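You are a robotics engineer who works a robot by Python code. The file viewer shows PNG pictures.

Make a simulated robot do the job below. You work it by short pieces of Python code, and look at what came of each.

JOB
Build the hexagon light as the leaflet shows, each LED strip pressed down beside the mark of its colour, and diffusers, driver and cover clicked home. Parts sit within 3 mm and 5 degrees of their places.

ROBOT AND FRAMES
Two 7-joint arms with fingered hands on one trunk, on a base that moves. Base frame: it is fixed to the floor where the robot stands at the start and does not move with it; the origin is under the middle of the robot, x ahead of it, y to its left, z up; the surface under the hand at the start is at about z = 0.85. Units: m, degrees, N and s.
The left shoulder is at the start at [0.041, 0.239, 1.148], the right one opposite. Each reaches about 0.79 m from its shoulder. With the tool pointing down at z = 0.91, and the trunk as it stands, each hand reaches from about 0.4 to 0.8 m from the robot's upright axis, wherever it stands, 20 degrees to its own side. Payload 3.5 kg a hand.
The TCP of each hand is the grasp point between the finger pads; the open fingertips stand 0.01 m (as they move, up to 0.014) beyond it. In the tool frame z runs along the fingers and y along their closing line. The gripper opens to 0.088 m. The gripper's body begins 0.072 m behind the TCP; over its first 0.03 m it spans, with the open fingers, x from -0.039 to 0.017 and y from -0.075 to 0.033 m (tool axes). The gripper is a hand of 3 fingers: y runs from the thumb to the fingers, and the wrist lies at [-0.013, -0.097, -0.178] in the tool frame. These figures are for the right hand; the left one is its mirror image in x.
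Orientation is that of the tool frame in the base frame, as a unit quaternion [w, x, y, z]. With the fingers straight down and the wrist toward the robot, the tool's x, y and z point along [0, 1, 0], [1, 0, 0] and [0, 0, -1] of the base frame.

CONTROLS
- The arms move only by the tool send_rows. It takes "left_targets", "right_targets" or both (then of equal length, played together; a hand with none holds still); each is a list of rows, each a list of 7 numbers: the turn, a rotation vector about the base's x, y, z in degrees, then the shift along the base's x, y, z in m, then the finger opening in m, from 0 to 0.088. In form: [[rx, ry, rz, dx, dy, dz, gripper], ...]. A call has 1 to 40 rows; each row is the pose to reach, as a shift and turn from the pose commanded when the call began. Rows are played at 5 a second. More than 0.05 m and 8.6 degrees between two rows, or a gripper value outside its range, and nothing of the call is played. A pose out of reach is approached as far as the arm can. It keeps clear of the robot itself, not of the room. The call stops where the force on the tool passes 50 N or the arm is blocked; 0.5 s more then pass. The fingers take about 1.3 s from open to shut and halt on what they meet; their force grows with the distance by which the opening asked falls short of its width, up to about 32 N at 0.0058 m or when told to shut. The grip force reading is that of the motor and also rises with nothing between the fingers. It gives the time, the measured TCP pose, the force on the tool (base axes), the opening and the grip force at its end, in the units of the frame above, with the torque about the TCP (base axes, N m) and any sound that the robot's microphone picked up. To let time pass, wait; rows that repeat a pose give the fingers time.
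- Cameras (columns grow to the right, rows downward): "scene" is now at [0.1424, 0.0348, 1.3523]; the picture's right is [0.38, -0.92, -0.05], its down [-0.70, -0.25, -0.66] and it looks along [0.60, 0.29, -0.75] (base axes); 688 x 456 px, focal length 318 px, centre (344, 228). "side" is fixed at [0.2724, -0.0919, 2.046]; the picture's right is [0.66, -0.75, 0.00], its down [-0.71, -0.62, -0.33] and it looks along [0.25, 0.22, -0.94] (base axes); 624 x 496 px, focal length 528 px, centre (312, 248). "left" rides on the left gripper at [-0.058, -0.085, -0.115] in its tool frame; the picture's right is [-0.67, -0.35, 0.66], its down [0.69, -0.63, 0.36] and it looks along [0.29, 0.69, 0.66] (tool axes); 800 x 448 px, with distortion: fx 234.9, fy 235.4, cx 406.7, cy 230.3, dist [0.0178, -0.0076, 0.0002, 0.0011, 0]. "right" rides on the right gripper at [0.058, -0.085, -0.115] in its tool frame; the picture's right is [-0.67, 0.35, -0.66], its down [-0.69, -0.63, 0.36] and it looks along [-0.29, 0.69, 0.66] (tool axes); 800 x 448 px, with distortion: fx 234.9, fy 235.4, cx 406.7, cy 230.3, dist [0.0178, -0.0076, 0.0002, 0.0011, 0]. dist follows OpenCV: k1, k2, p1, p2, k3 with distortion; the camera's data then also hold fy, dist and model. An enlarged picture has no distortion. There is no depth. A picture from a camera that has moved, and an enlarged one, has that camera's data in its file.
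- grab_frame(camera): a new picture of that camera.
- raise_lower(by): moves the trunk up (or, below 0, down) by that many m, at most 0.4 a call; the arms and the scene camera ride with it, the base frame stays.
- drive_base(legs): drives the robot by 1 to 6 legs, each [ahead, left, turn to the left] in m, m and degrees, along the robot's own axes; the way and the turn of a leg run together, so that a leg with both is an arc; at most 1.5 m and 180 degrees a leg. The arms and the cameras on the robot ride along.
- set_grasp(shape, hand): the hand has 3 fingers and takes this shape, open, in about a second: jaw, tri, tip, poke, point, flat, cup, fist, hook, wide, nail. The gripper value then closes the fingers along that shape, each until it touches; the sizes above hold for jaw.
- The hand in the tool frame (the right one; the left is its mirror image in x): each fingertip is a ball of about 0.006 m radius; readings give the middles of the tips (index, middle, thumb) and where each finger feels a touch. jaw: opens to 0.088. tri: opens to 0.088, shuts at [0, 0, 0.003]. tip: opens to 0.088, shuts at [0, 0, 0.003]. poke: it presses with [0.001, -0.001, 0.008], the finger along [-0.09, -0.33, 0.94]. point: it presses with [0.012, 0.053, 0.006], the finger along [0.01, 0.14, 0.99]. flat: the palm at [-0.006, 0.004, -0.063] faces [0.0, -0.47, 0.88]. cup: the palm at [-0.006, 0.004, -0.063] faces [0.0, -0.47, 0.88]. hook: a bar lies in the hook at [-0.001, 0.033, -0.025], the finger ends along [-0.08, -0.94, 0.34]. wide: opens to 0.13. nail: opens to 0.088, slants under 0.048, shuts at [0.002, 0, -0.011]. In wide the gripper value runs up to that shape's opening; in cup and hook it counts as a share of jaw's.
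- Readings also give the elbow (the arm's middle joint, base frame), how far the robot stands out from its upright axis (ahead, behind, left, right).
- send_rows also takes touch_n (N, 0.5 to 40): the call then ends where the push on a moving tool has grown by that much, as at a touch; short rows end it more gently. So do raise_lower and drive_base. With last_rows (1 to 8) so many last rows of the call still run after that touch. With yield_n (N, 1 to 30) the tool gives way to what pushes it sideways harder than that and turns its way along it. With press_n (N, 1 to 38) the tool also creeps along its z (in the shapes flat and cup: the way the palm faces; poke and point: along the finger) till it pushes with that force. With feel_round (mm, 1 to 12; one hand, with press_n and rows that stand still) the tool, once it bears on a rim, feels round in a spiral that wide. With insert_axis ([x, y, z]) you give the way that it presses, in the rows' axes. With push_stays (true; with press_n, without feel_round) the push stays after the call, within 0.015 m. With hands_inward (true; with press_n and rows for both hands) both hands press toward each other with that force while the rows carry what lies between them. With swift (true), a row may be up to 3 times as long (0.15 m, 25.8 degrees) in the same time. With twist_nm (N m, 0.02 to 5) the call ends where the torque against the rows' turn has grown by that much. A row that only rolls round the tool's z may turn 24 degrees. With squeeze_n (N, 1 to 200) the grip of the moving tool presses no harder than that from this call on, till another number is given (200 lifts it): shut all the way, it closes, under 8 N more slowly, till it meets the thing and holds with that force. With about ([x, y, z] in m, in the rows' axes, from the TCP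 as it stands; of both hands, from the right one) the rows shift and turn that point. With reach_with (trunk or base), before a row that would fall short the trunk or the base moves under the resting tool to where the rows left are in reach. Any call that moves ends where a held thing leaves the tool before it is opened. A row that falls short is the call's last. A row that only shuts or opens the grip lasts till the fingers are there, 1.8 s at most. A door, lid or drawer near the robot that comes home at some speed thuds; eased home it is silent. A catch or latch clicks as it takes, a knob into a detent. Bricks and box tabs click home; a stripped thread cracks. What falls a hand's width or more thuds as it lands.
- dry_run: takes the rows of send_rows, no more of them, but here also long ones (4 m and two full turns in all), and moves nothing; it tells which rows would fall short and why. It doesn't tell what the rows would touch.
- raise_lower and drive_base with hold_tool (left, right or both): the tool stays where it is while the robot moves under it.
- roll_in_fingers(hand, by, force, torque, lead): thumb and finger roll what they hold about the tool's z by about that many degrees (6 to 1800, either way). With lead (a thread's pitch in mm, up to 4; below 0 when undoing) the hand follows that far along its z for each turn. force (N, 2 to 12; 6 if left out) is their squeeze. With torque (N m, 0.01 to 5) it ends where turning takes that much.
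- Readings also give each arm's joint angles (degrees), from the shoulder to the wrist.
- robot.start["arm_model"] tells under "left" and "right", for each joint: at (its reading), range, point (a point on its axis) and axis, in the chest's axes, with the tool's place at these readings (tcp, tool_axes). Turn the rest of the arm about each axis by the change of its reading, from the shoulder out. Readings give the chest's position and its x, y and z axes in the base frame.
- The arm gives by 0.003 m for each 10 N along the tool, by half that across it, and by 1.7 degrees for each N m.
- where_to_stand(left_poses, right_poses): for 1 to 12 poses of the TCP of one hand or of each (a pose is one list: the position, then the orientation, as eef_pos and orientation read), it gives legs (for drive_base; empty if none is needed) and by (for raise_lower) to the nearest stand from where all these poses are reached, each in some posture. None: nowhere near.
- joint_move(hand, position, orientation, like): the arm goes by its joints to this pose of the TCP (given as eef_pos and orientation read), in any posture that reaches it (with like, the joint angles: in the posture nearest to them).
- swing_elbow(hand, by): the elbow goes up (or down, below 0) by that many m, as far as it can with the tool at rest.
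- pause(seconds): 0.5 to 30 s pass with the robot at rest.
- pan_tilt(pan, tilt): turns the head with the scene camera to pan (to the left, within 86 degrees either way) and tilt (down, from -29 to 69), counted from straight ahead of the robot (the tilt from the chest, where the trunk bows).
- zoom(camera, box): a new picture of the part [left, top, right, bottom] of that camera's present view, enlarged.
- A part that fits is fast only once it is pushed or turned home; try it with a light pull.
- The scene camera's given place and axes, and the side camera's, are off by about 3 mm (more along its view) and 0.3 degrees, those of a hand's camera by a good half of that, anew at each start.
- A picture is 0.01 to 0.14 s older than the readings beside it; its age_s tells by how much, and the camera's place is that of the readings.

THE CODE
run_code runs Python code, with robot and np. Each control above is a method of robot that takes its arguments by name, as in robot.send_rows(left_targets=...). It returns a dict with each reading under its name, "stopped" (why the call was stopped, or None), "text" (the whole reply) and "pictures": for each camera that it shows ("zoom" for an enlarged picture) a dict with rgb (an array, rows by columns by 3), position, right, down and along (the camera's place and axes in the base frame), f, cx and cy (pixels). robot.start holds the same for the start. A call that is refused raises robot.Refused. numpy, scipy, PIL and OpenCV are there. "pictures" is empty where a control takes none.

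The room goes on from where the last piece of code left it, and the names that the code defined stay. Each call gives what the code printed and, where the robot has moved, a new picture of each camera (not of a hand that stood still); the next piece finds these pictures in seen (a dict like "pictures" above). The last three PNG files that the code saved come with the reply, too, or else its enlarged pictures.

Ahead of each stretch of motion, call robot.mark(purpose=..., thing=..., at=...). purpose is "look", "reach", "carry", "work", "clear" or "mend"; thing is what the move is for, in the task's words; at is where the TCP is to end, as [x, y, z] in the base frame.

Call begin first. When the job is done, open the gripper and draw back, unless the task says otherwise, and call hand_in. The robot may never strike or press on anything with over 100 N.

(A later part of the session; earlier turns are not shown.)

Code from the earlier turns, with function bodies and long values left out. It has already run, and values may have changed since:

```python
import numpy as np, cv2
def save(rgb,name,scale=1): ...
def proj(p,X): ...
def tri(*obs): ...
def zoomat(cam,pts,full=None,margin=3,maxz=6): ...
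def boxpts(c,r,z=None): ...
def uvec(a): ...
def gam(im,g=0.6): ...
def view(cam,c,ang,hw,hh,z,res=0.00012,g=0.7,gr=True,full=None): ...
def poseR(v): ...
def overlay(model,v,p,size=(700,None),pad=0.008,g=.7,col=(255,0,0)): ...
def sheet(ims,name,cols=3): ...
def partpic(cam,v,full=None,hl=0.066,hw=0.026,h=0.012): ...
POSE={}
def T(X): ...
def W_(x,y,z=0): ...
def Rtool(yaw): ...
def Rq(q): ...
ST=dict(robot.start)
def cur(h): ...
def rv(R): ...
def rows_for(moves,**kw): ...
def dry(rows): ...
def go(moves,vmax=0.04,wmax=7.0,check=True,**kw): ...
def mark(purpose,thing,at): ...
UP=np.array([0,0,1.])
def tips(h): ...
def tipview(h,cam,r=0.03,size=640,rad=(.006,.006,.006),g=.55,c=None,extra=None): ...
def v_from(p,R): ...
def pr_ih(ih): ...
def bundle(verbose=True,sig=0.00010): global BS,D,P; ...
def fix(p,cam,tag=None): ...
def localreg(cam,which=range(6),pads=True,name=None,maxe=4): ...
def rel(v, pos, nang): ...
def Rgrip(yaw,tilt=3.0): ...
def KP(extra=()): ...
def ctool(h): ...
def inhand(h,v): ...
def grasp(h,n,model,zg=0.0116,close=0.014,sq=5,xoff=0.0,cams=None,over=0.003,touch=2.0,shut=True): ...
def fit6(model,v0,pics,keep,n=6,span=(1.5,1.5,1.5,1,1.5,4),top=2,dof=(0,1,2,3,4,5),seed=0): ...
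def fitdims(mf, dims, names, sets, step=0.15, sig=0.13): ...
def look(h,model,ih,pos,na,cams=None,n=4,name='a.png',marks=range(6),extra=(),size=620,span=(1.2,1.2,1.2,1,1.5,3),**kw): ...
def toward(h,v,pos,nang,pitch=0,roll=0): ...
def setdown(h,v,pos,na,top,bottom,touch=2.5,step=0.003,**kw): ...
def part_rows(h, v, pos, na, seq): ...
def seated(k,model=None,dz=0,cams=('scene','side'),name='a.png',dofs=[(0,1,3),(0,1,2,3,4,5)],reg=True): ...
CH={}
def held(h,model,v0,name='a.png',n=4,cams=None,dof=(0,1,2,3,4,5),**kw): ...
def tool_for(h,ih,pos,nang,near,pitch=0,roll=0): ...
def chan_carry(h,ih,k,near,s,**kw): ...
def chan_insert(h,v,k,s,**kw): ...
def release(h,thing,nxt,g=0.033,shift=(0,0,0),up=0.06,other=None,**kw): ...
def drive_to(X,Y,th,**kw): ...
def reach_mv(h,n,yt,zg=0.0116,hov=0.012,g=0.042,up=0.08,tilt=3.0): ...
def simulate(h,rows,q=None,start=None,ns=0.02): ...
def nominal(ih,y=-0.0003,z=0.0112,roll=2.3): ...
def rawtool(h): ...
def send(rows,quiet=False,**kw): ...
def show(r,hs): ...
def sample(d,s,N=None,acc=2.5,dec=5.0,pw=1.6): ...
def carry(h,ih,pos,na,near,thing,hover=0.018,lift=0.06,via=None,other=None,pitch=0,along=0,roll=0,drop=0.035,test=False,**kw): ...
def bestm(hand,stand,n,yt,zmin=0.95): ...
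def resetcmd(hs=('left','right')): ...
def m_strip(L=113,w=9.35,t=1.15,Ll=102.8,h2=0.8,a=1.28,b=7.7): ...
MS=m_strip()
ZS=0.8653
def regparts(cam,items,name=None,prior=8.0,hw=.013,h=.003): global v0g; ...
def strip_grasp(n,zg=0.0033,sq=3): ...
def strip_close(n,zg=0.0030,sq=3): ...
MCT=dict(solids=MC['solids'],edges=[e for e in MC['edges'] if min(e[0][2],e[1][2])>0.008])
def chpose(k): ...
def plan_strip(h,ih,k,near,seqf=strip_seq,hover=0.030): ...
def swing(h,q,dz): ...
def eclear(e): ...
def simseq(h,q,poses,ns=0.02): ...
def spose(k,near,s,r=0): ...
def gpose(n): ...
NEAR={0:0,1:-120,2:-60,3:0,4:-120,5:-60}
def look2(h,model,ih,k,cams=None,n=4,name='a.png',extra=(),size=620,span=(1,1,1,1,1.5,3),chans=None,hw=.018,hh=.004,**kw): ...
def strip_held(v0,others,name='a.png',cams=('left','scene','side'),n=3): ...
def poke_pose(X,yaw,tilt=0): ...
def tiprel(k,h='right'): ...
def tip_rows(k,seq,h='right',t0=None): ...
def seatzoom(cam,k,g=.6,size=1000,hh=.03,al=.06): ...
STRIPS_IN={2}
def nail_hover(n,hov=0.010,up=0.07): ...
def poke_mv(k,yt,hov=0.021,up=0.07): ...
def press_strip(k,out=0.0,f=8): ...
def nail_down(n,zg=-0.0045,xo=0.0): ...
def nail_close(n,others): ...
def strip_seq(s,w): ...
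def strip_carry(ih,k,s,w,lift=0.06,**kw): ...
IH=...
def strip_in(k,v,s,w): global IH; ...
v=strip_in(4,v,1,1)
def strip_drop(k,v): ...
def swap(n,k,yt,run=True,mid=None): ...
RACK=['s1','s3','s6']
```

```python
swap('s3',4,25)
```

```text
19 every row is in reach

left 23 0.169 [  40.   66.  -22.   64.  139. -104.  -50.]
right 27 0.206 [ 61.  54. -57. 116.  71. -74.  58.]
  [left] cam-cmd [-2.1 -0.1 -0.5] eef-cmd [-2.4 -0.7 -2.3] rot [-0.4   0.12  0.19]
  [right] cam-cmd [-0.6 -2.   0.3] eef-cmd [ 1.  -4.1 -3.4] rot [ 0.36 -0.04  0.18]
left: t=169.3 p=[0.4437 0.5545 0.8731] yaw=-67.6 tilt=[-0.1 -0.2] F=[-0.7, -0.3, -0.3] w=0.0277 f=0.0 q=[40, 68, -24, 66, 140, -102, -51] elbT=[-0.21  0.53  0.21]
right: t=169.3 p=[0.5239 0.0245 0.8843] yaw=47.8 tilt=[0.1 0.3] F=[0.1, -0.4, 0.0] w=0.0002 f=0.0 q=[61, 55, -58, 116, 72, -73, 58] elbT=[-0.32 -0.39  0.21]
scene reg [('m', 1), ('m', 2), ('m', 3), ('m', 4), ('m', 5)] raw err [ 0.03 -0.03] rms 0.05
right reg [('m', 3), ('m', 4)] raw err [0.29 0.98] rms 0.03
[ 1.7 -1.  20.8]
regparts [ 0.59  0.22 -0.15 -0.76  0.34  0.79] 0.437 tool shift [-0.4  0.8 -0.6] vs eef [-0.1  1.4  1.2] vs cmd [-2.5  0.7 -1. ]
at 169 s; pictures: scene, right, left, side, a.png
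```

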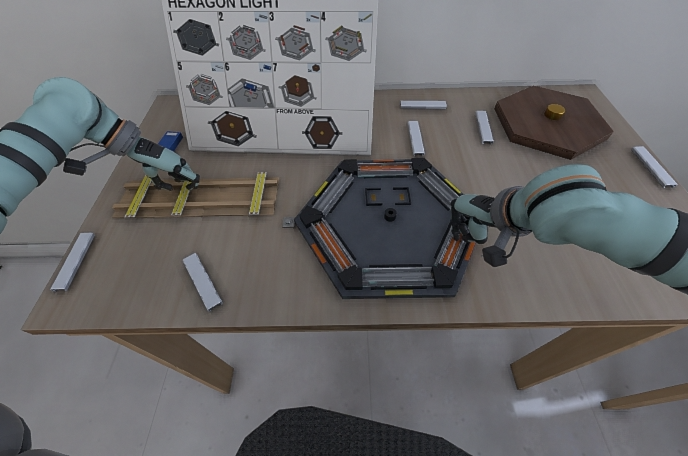

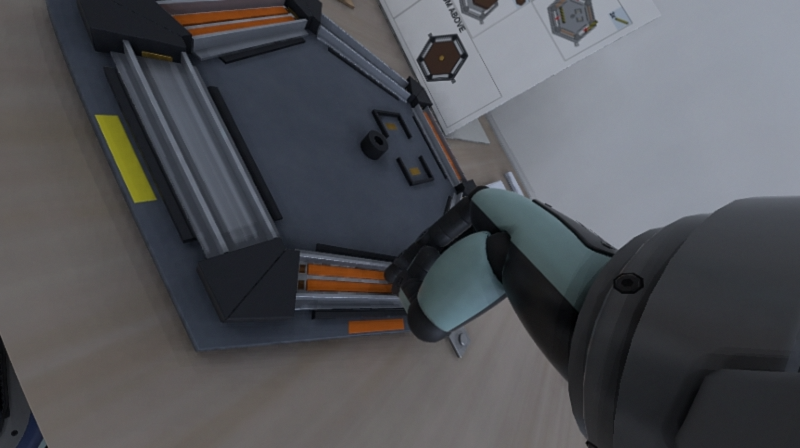

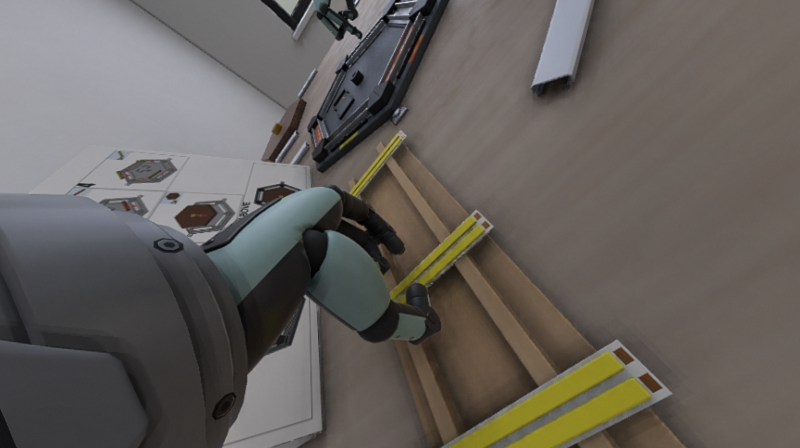

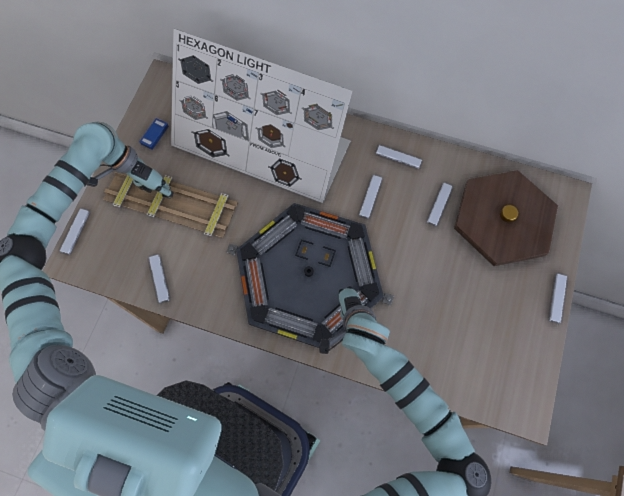

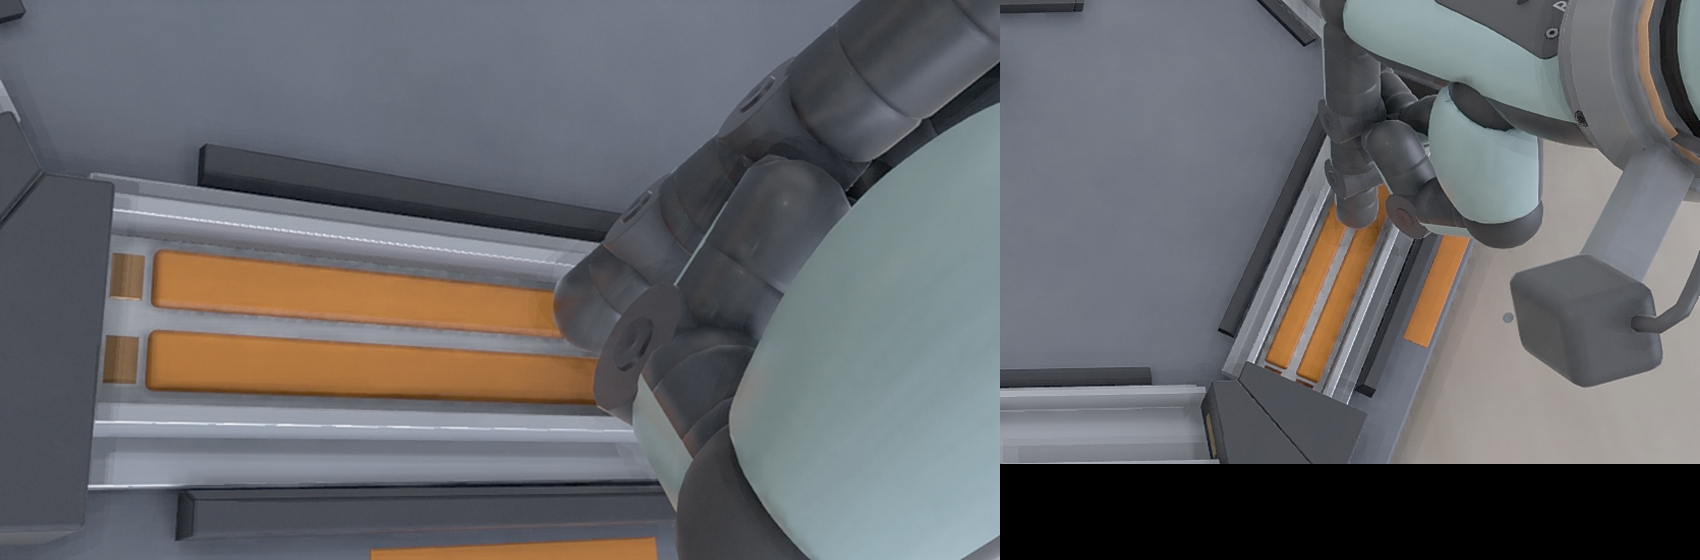

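```python
r=press_strip(4,out=0.5)
if r.get('heard'):
    STRIPS_IN.add(4)
    r=nail_down('s3',xo=0.0015)
    regparts('left',[(MS,POSE[n]) for n in RACK]); ih=inhand('left',POSE['s3']); print(pr_ih(ih))
    if abs(ih[0][2]+0.0044)<0.0015 and abs(ih[0][1]+0.0016)<0.003:
        RACK.remove('s3'); IH=nail_close('s3',RACK)
        plan_strip('left',IH,5,NEAR[5],seqf=strip_seq)
```

```text
[right] cam-cmd [-0.1 -0.8  2.3] eef-cmd [ 0.6 -2.1  1.5] rot [ 0.44 -0.22  0.15]
right: t=170.7 p=[0.525  0.0248 0.8759] yaw=47.9 tilt=[0.2 0.2] F=[0.9, 1.2, 7.7] w=0.0002 f=0.1 q=[60, 54, -58, 115, 70, -71, 57] elbT=[-0.33 -0.39  0.21]
  stopped:  {'right_touch': [[0.0042, 0.0029, 0.0085], None, None], 'heard': 'snap'}
right reg [('m', 3)] raw err [0.15 1.25] rms 0.03
HEARD snap [-0.2  0.  11. ]
delta [  0.1  -1.7 -13.6] [-0.03  0.13  0.38]
  [left] cam-cmd [-1.7 -0.5  0.7] eef-cmd [-0.8 -0.9 -1.5] rot [-0.48 -0.05  0.25]
left: t=171.9 p=[0.4454 0.5526 0.8603] yaw=-67.2 tilt=[-0.2 -0.2] F=[-0.5, 0.3, -0.5] w=0.0277 f=0.1 q=[40, 66, -24, 65, 138, -100, -52] elbT=[-0.21  0.53  0.2 ]
  stopped:  {'right_touch': [[0.0032, 0.0033, 0.0098], None, None]}
regparts [ 0.94  0.77  0.19 -1.08  0.94  0.45] 0.433 tool shift [-0.5  1.3 -1.5] vs eef [-1.4  1.6  0.6] vs cmd [-2.2  0.8 -0.8]
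in hand: [ 1.21 -0.65 -4.36] mm, turn [-0.03 -0.01  0.1 ]
shift [ 0.4 -0.9 -0. ]
  [left] cam-cmd [-1.5  0.3 -0.1] eef-cmd [-0.6 -0.5 -1.1] rot [-0.34 -0.04  0.29]
left: t=174.2 p=[0.446  0.5521 0.8607] yaw=-67.2 tilt=[-0.2 -0.2] F=[0.2, 0.4, 1.9] w=0.0119 f=5.3 q=[40, 66, -24, 65, 138, -100, -52] elbT=[-0.21  0.53  0.2 ]
  stopped:  {'left_touch': [[0.0, 0.0065, -0.0051], None, [0.001, -0.0108, -0.0055]], 'right_touch': [[0.0037, 0.0037, 0.0092], None, None]}
[[-0.0022, 0.0102, -0.01], [0.0071, -0.003, -0.0476], [-0.0028, -0.0153, -0.0109]]
regparts [ 0.66 -0.32  0.07 -0.66  0.33  0.49] 0.426 tool shift [-0.6  0.1 -0.6] vs eef [-1.6  0.9  0.4] vs cmd [-2.1  0.4 -0.6]
0.448 moved [-0.2386 -0.2786 -0.1379 -0.4944 -0.1481  0.9404] in hand: [ 0.93 -1.77 -4.01] mm, turn [0.93 0.03 0.62]
(-1, -1, 31, 38, np.float64(0.0), np.float64(0.195), [-0.12, 0.23], [75.0, 15.0, -52.0, 55.0, 86.0, -64.0, 18.0], 'every row is')
(-1, 1, 31, 38, np.float64(0.0), np.float64(0.195), [-0.12, 0.23], [75.0, 15.0, -52.0, 55.0, 86.0, -64.0, 18.0], 'every row is')
(1, -1, 34, 38, np.float64(0.0), np.float64(0.189), [-0.12, 0.23], [75.0, 15.0, -56.0, 65.0, 64.0, -69.0, 31.0], 'every row is')
(1, 1, 34, 38, np.float64(0.0), np.float64(0.189), [-0.12, 0.23], [75.0, 15.0, -56.0, 65.0, 64.0, -69.0, 31.0], 'every row is')
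at 174 s; pictures: scene, right, left, side, a.png
```

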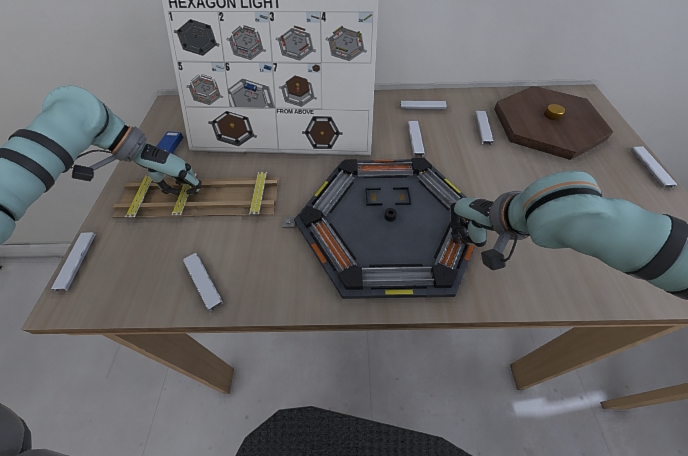

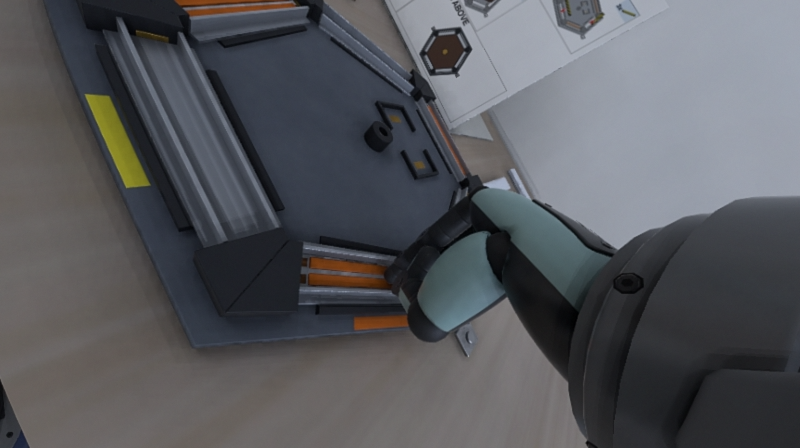

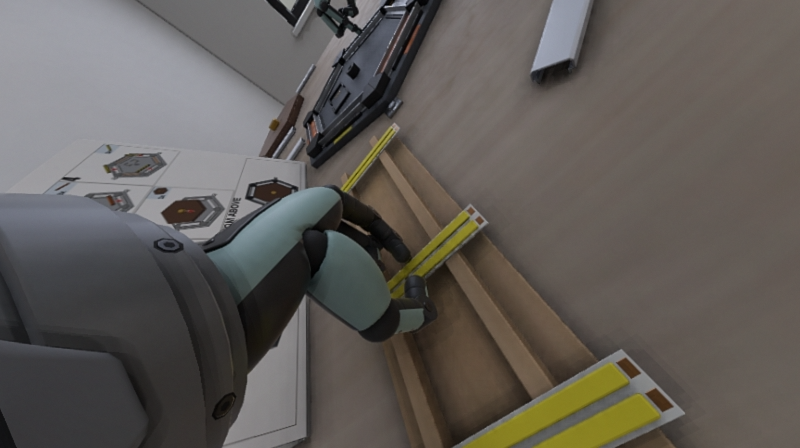

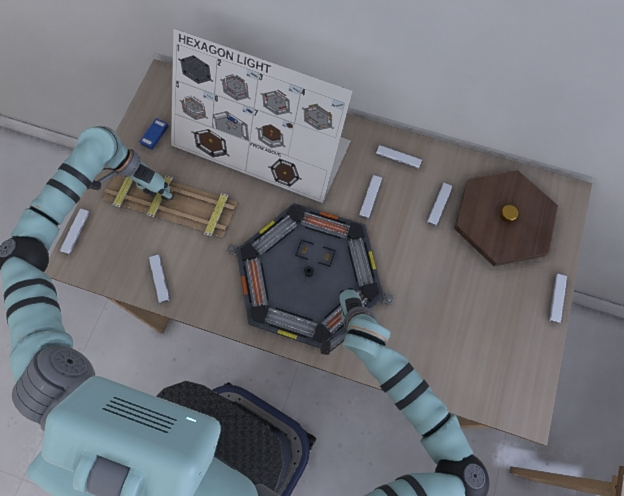

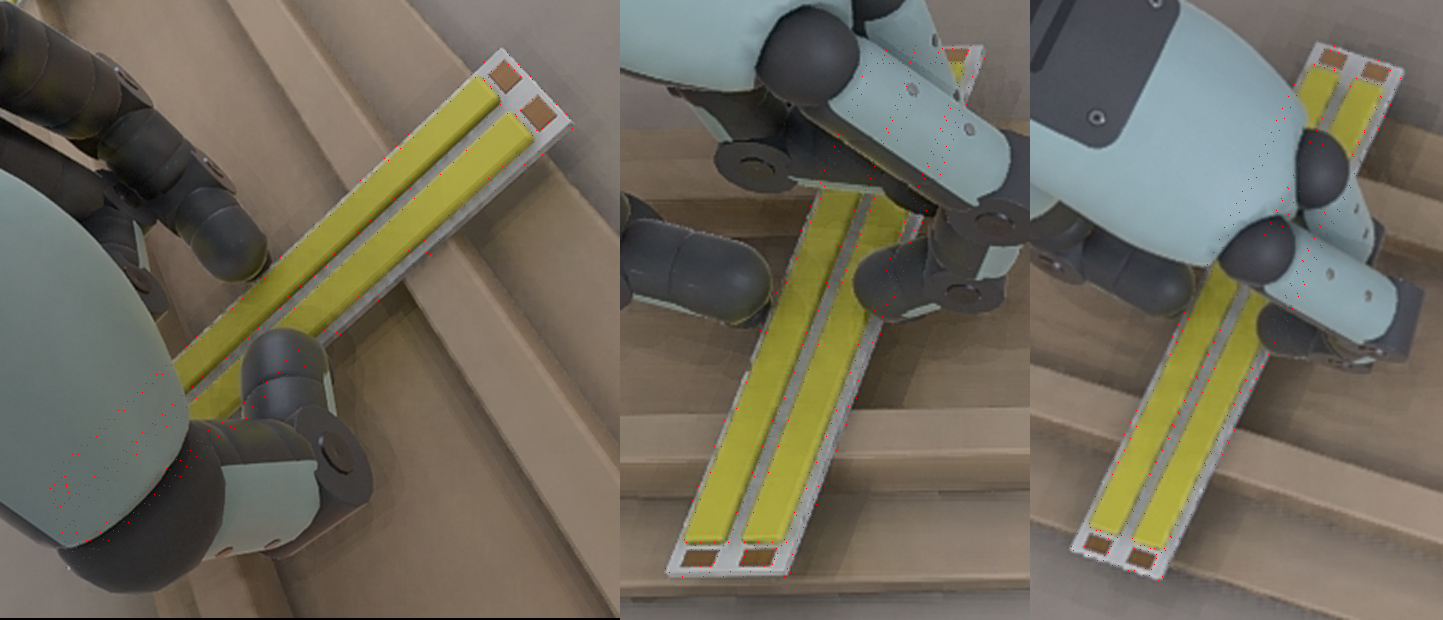

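```python
pr,Rr=cur('right')
oth={'right':[(pr+UP*0.07,None,None),(W_(-0.02,-0.28,0.10),Rtool(P[3]+20),None)]}
v,IH,pics=strip_carry(IH,5,1,1,other=oth); print(ST['left_touch'],ST['left_width'])
```

```text
[left] cam-cmd [-0.8 -0.1 -0.4] eef-cmd [0.8 0.1 0.4] rot [-0.03  0.11  0.05]
  [right] cam-cmd [-0.4  0.9  0. ] eef-cmd [ 0.4 -0.9 -0. ] rot [ 0.2  -0.03 -0.06]
left: t=176.7 p=[0.5446 0.3114 0.9224] yaw=-51.3 tilt=[ 3.2 -3.4] F=[0.1, 0.0, 0.3] w=0.0002 f=0.1 q=[56, 54, -37, 95, 101, -79, 1] elbT=[-0.15  0.45  0.2 ]
right: t=176.7 p=[ 0.5712 -0.0369  0.9373] yaw=46.1 tilt=[-0.4 -0.1] F=[0.4, 0.5, 0.3] w=0.0002 f=0.2 q=[63, 66, -52, 113, 85, -70, 46] elbT=[-0.35 -0.42  0.26]
  stopped: stopped in row 11 (left hand): the held thing left the tool; the commanded pose is now the measured one {}
scene reg [('m', 1), ('m', 2), ('m', 3), ('m', 4), ('m', 5)] raw err [ 0.22 -0.06] rms 0.05
left reg [('m', 1), ('m', 2)] raw err [0.14 1.01] rms 0.02
regparts [ 1.03 -0.52 -1.36  0.57  0.15 -0.01] 0.372 tool shift [-1.8 -0.5  0.3] vs eef [-3.4 -0.7 -0.5] vs cmd [-2.6 -0.6 -0.1]
score 0.192 rel [-133.22 -226.97   59.62  -11.43   -9.75  -33.25] in hand: [ 1.36 -7.71 -0.67] mm, turn [33.72  4.22 -4.48]
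[[0.0, 0.0065, -0.0051], None, [0.001, -0.0108, -0.0055]] 0.0002
at 177 s; pictures: scene, right, left, side, a.png
```

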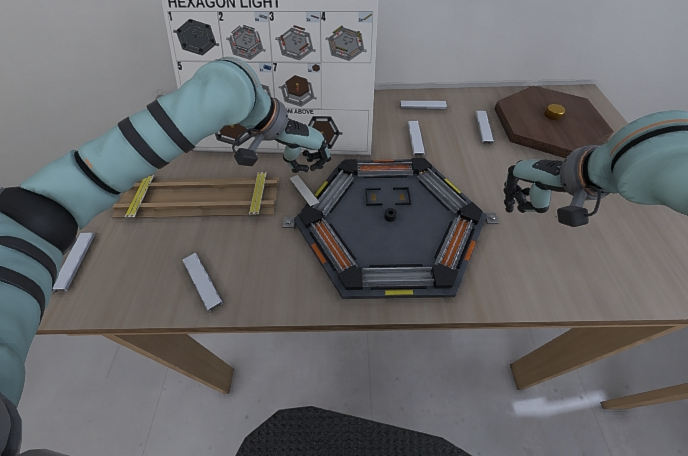

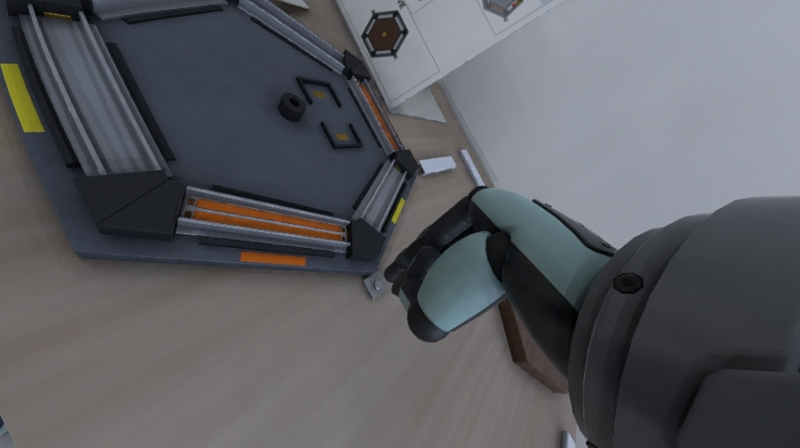

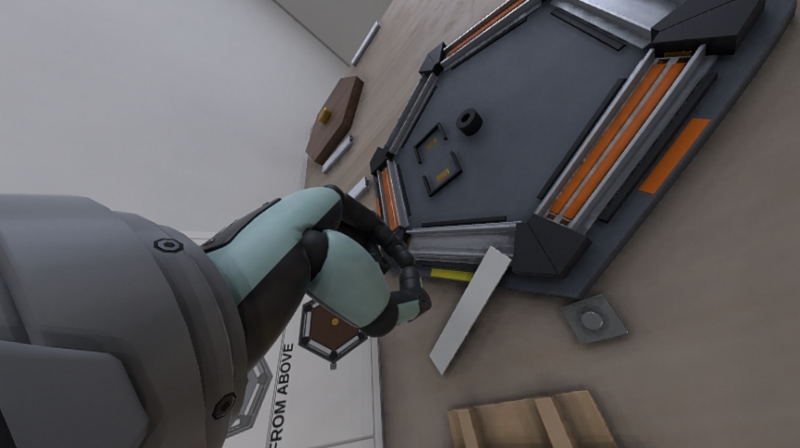

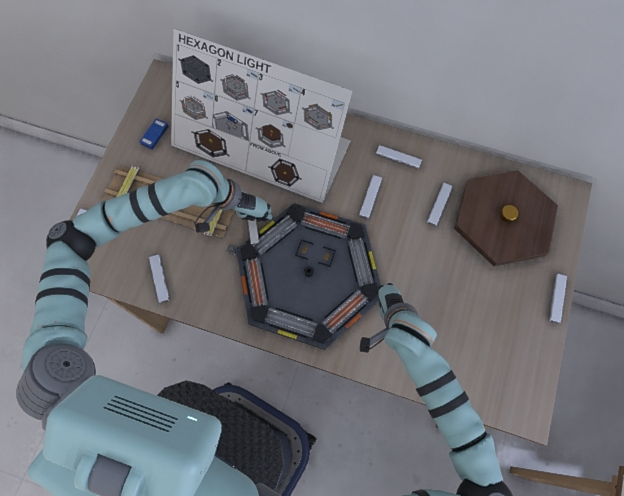

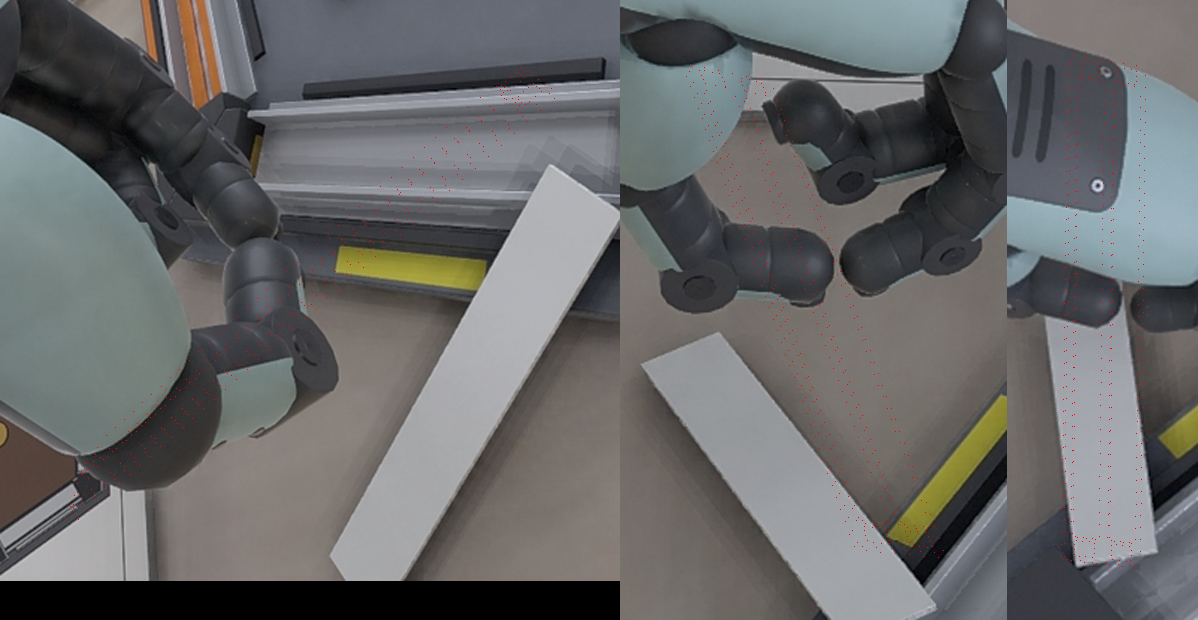

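```python
DROPS=['yellow strip s3 slipped from nail grip at t=176, fell ~7 cm, landed upside-down leaning on channel 1']
c=tips('left')[[0,2]].mean(0)
ims=[tipview('left',cam,r=0.02,size=900,c=c) for cam in ('scene','left')]
sheet(ims,'a.png',2)
print(ST['left_fingertips'])
ims=[]; SP={}
for cam in('scene','side','left'):
    p=fix(zoomat(cam,np.array([W_(x,y,z) for x in(0.01,0.15) for y in(0.11,0.23) for z in (0,0.03)])),cam); SP[cam]=p; print(cam,p['rgb'].shape); ims.append(gam(p['rgb'],.8))
sheet(ims,'b.png',3)
```

```text
[[-0.0034, 0.004, -0.0096], [0.0069, -0.0034, -0.0403], [-0.001, -0.0086, -0.0122]]
scene (456, 688, 3)
side (496, 624, 3)
left (448, 800, 3)
at 177 s; pictures: a.png
```

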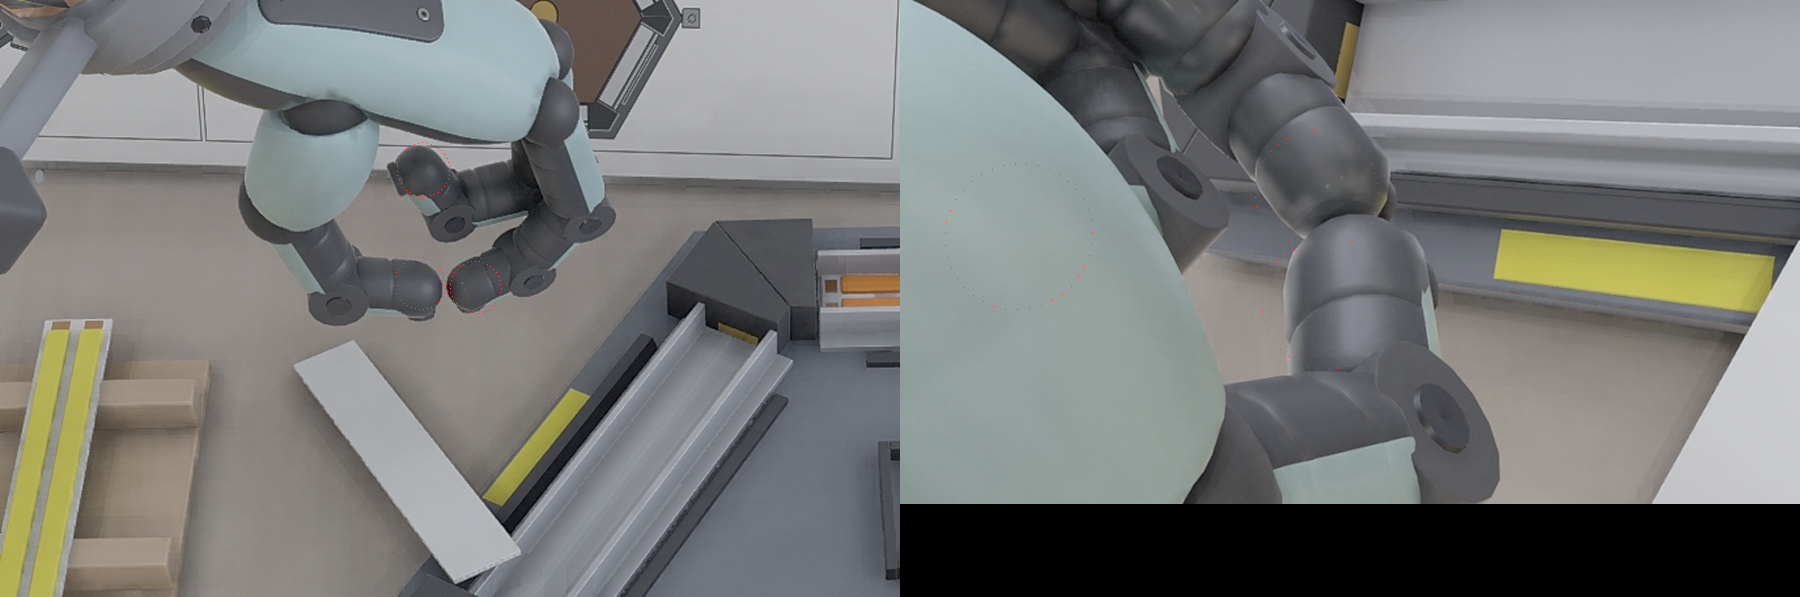

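View /workdir/runs/start0/b.png

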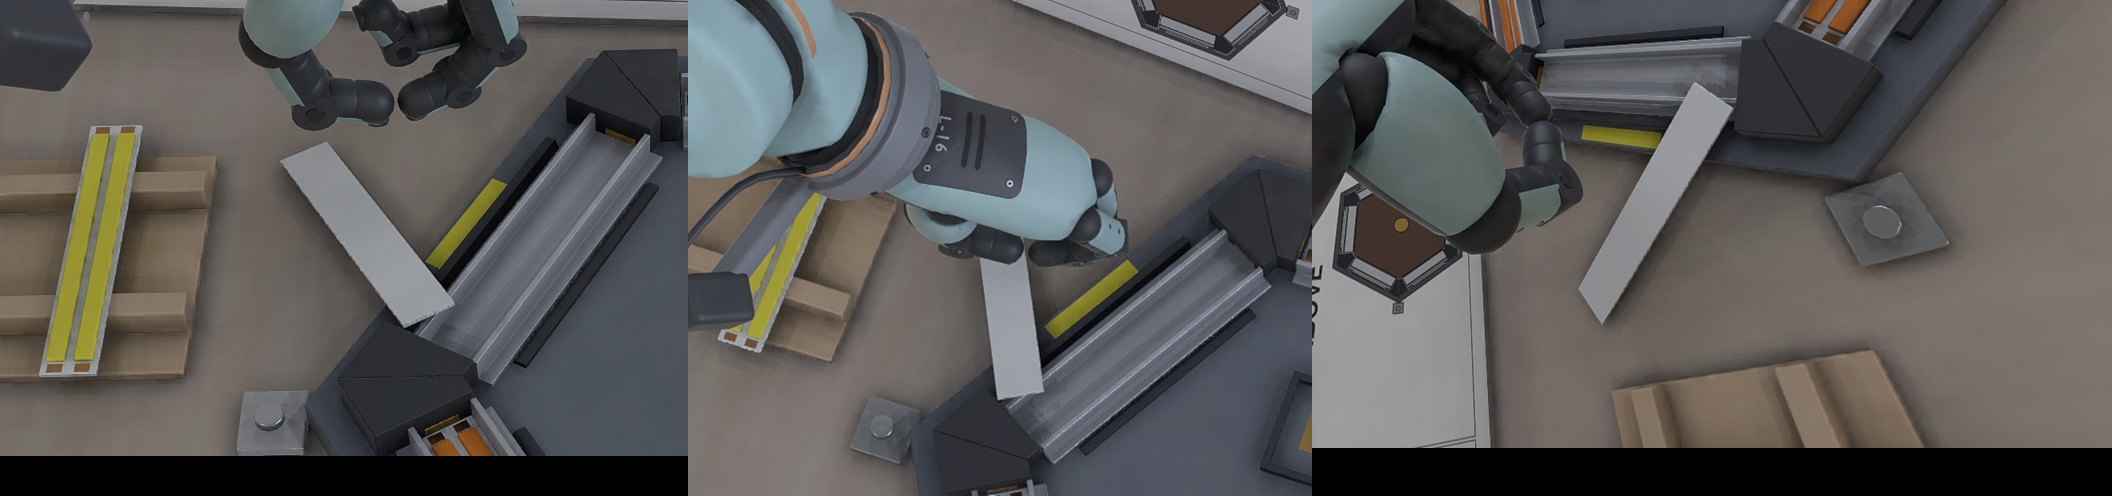

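```python
tp=tips('left'); p=fix(zoomat('scene',boxpts(tp.mean(0),0.02)),'scene'); q=proj(p,tp); print(q,p['f']/np.linalg.norm(tp[0]-p['position'])/1000,'px/mm')
x0,x1=int(q[:,0].min()-70),int(q[:,0].max()+70); y0,y1=int(q[:,1].min()-40),int(q[:,1].max()+50)
im=cv2.resize(gam(p['rgb'][y0:y1,x0:x1],.5),None,fx=6,fy=6,interpolation=cv2.INTER_CUBIC); save(im,'a.png')
pt,R=cur('left'); d=tp[0]-p['position']; print('view dir in tool',(R.T@d/np.linalg.norm(d)).round(2))
```

```text
[[372.4447 249.3952]
 [332.5464 159.4895]
 [330.2338 246.5258]] 3.15342545646439 px/mm
view dir in tool [0.66 0.1  0.74]
at 177 s; pictures: a.png
```

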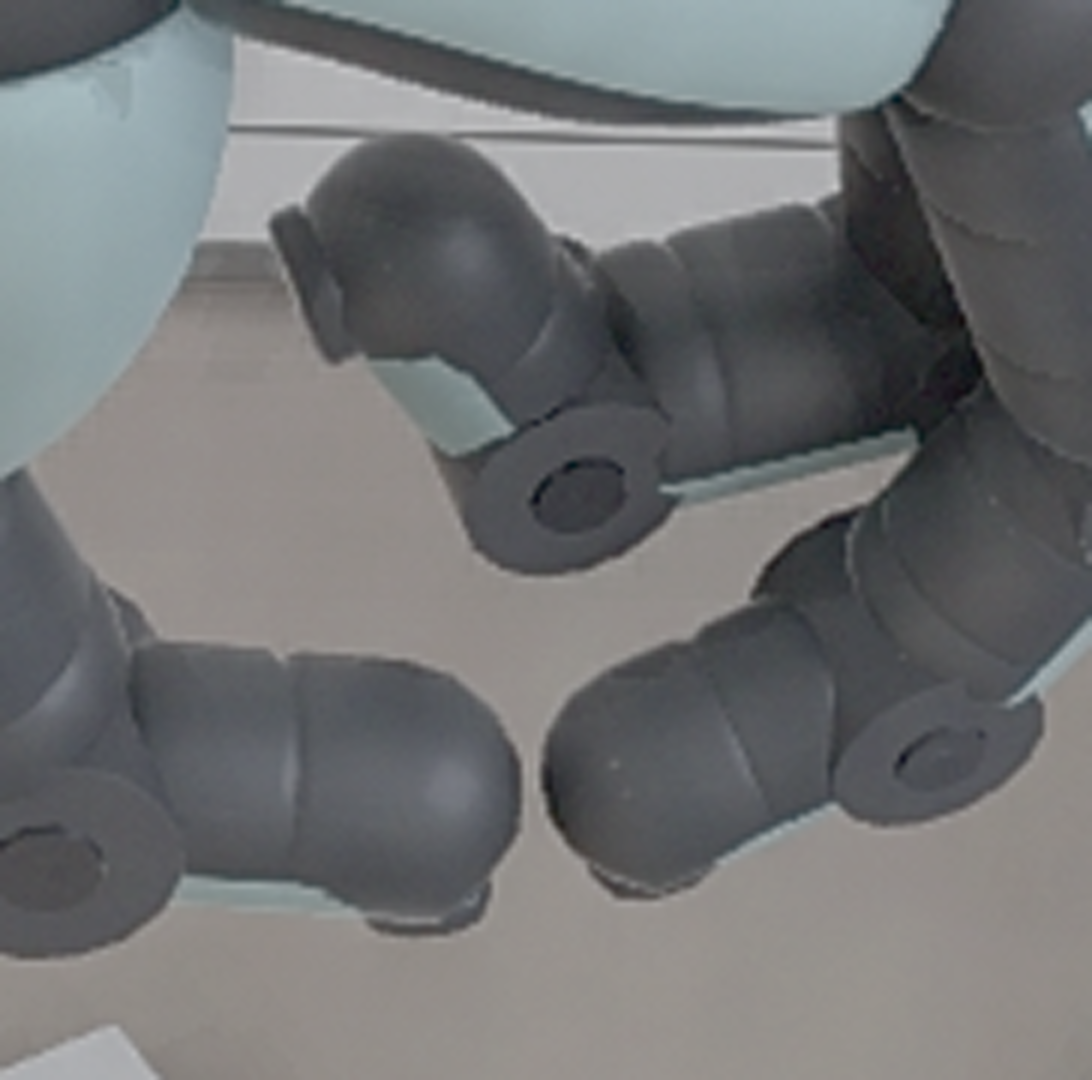

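```python
localreg('scene',pads=False); localreg('left',pads=False)
for cam in SP: SP[cam]=fix(zoomat(cam,np.array([W_(x,y,z) for x in(0.01,0.15) for y in(0.11,0.23) for z in (0,0.03)])),cam)
C=[tri((SP['scene'],404,325),(SP['left'],420,109),(SP['side'],309,399)),tri((SP['scene'],454,303),(SP['left'],385,83),(SP['side'],355,391)),tri((SP['scene'],281,162),(SP['left'],290,323)),tri((SP['scene'],325,143),(SP['left'],266,289))]
for X,e in C: print((T(X)*1000).round(1),(np.array(e)*1000).round(1))
C=np.array([c[0] for c in C]); ex=(C[:2].mean(0)-C[2:].mean(0)); print(np.linalg.norm(ex)); ex/=np.linalg.norm(ex)
ey=C[1]+C[3]-C[0]-C[2]; ey-=ex*(ey@ex); ey/=np.linalg.norm(ey); ez=np.cross(ex,ey)
if ez[2]>0: ey=-ey; ez=-ez
v0=v_from(C.mean(0),np.stack([ex,ey,ez],1)); print(v0)
print(MS['edges'][:12])
pics=[partpic(c,v0,hw=.016,h=.003) for c in('scene','side','left')]
vF,sc=fit6(MS,v0,pics,KP(),n=3,span=(.7,.7,1,.7,1,3)); print(sc,vF,T(vF[:3]),vF[3]-P[3])
sheet([overlay(MS,vF,p,(620,)) for p in pics],'a.png')
ims=[view(c,W_(0.07,0.38),P[3],0.075,0.17,ZS,res=0.0003)[0] for c in('scene','side')]; sheet(ims,'b.png',2)
```

```text
scene reg [('m', 1), ('m', 2), ('m', 3), ('m', 4), ('m', 5)] raw err [ 0.22 -0.05] rms 0.04
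left reg [('m', 1), ('m', 2)] raw err [0.14 1.01] rms 0.02
[ 19.9 150.   26.2] [0.2 0.3 0.4]
[ 28.4 134.2  25.9] [0.4 0.5 0.2]
[116.9 201.7   2.9] [0.2 0.2]
[125.6 186.3   3.5] [0.4 0.4]
0.11243378872788604
[   0.541     0.3334    0.8657 -129.0866  -11.7311 -179.1713]
[(array([-0.0565, -0.0093,  0.    ]), array([ 0.0565, -0.0093,  0.    ])), (array([-0.0565, -0.0093,  0.    ]), array([-0.0565,  0.0093,  0.    ])), (array([ 0.0565, -0.0093,  0.    ]), array([0.0565, 0.0093, 0.    ])), (array([-0.0565,  0.0093,  0.    ]), array([0.0565, 0.0093, 0.    ])), (array([-0.0565,  0.0093,  0.    ]), array([-0.0565,  0.0093,  0.0011])), (array([0.0565, 0.0093, 0.    ]), array([0.0565, 0.0093, 0.0011])), (array([-0.0565,  0.0093,  0.0011]), array([0.0565, 0.0093, 0.0011])), (array([-0.0565,  0.0093,  0.0011]), array([-0.0565, -0.0093,  0.0011])), (array([0.0565, 0.0093, 0.0011]), array([ 0.0565, -0.0093,  0.0011])), (array([-0.0565, -0.0093,  0.0011]), array([ 0.0565, -0.0093,  0.0011])), (array([-0.0565, -0.0093,  0.0011]), array([-0.0565, -0.0093,  0.    ])), (array([ 0.0565, -0.0093,  0.0011]), array([ 0.0565, -0.0093,  0.    ]))]
0.4903247767321103 [   0.5411    0.3334    0.8658 -129.256   -11.8366 -178.8162] [0.0728 0.168  0.0147] -152.06370940275917
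at 177 s; pictures: a.png, b.png
```

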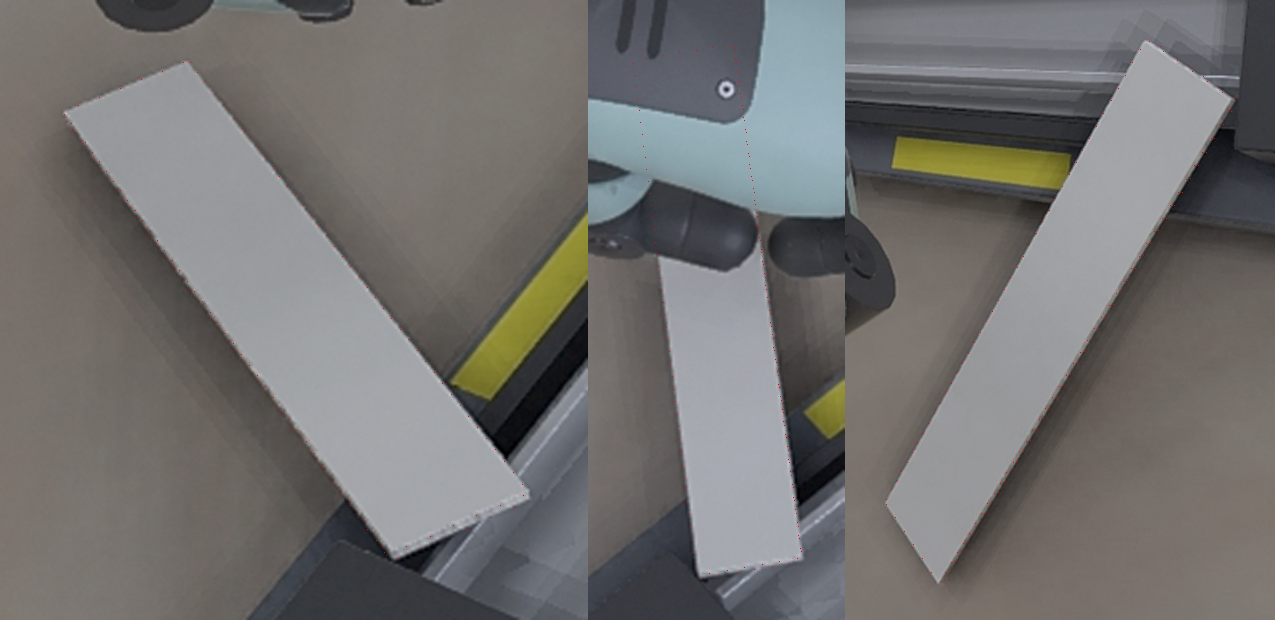

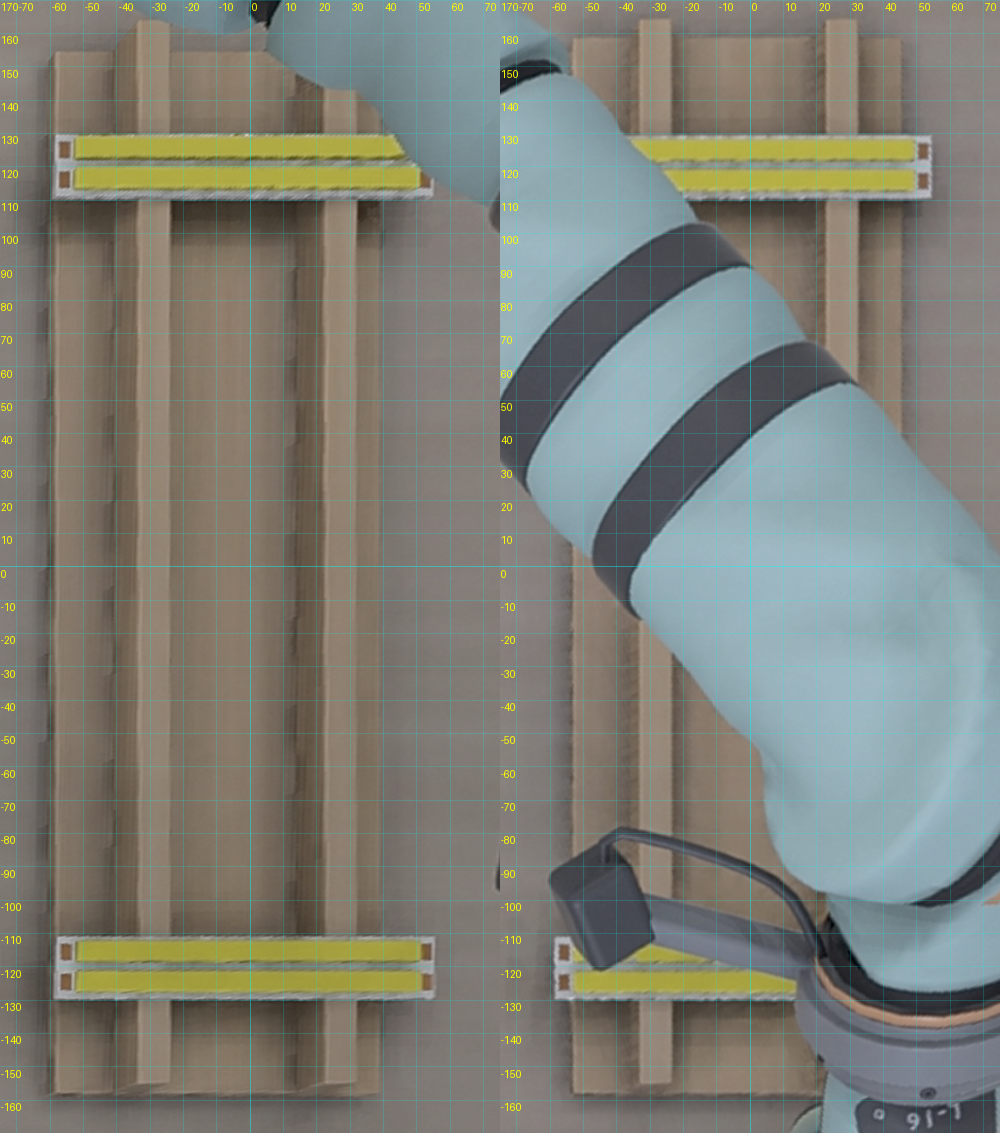

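```python
PIN=np.array([-0.0012,-0.0010,-0.0108])   # midpoint of the two fingertip balls, tool frame (nail shape, ~19 mm)
def pinch_pose(v,yt,s=0.0,zc=0.0015,tilt=3.5):
    Rv=poseR(v); c=v[:3]+Rv[:,2]*zc; a=v[3]+90; a+=180*round((yt+P[3]-a)/180); R=Rgrip(a,tilt)
    c=c+Rv[:,0]*np.sign(Rv[:,0]@R[:,0])*s
    return c-R@PIN,R
resetcmd()
pt,Rt=pinch_pose(vF,-62); p,R=cur('left'); off=p-ctool('left')[0]
mark('mend','yellow LED strip',pt)
mv={'left':[(pt+off+UP*0.045,Rt,0.027),(pt+off+UP*0.016,None,None)]}
r=go(mv); print(ST['left_fingertips'])
localreg('left',pads=False); regparts('left',[(MS,vF),(MCT,CH[1]),(MCT,CH[2])],hw=.02,h=.01)
print(((pt-ctool('left')[0])*1000).round(1), rv(Rt@ctool('left')[1].T).round(2))
sheet([tipview('left',cam,r=0.035,size=800) for cam in ('scene','left')],'a.png',2)
```

```text
[left] cam-cmd [0.7 1.1 2.1] eef-cmd [ 1.4 -0.6 -0.6] rot [ 0.11 -0.09 -0.16]
left: t=179.0 p=[0.5444 0.3313 0.8688] yaw=-39.4 tilt=[-2.1 -2.6] F=[-0.6, -0.6, -0.5] w=0.0259 f=0.1 q=[47, 54, -35, 94, 93, -68, 4] elbT=[-0.17  0.47  0.17]
[[-0.0011, 0.0194, -0.0098], [0.0069, -0.0034, -0.0403], [-0.0007, -0.0199, -0.0116]]
left reg [('m', 1)] raw err [2.25 0.85] rms 0.02
regparts [ 1.28  0.75  0.28 -0.03  1.45  0.19] 0.459 tool shift [-1.3 -0.  -1.9] vs eef [-2.   1.7  0.7] vs cmd [-0.6  1.   0.2]
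[  0.6   0.  -15.9] [-0.08 -0.31  0.28]
at 179 s; pictures: scene, left, side, a.png
```

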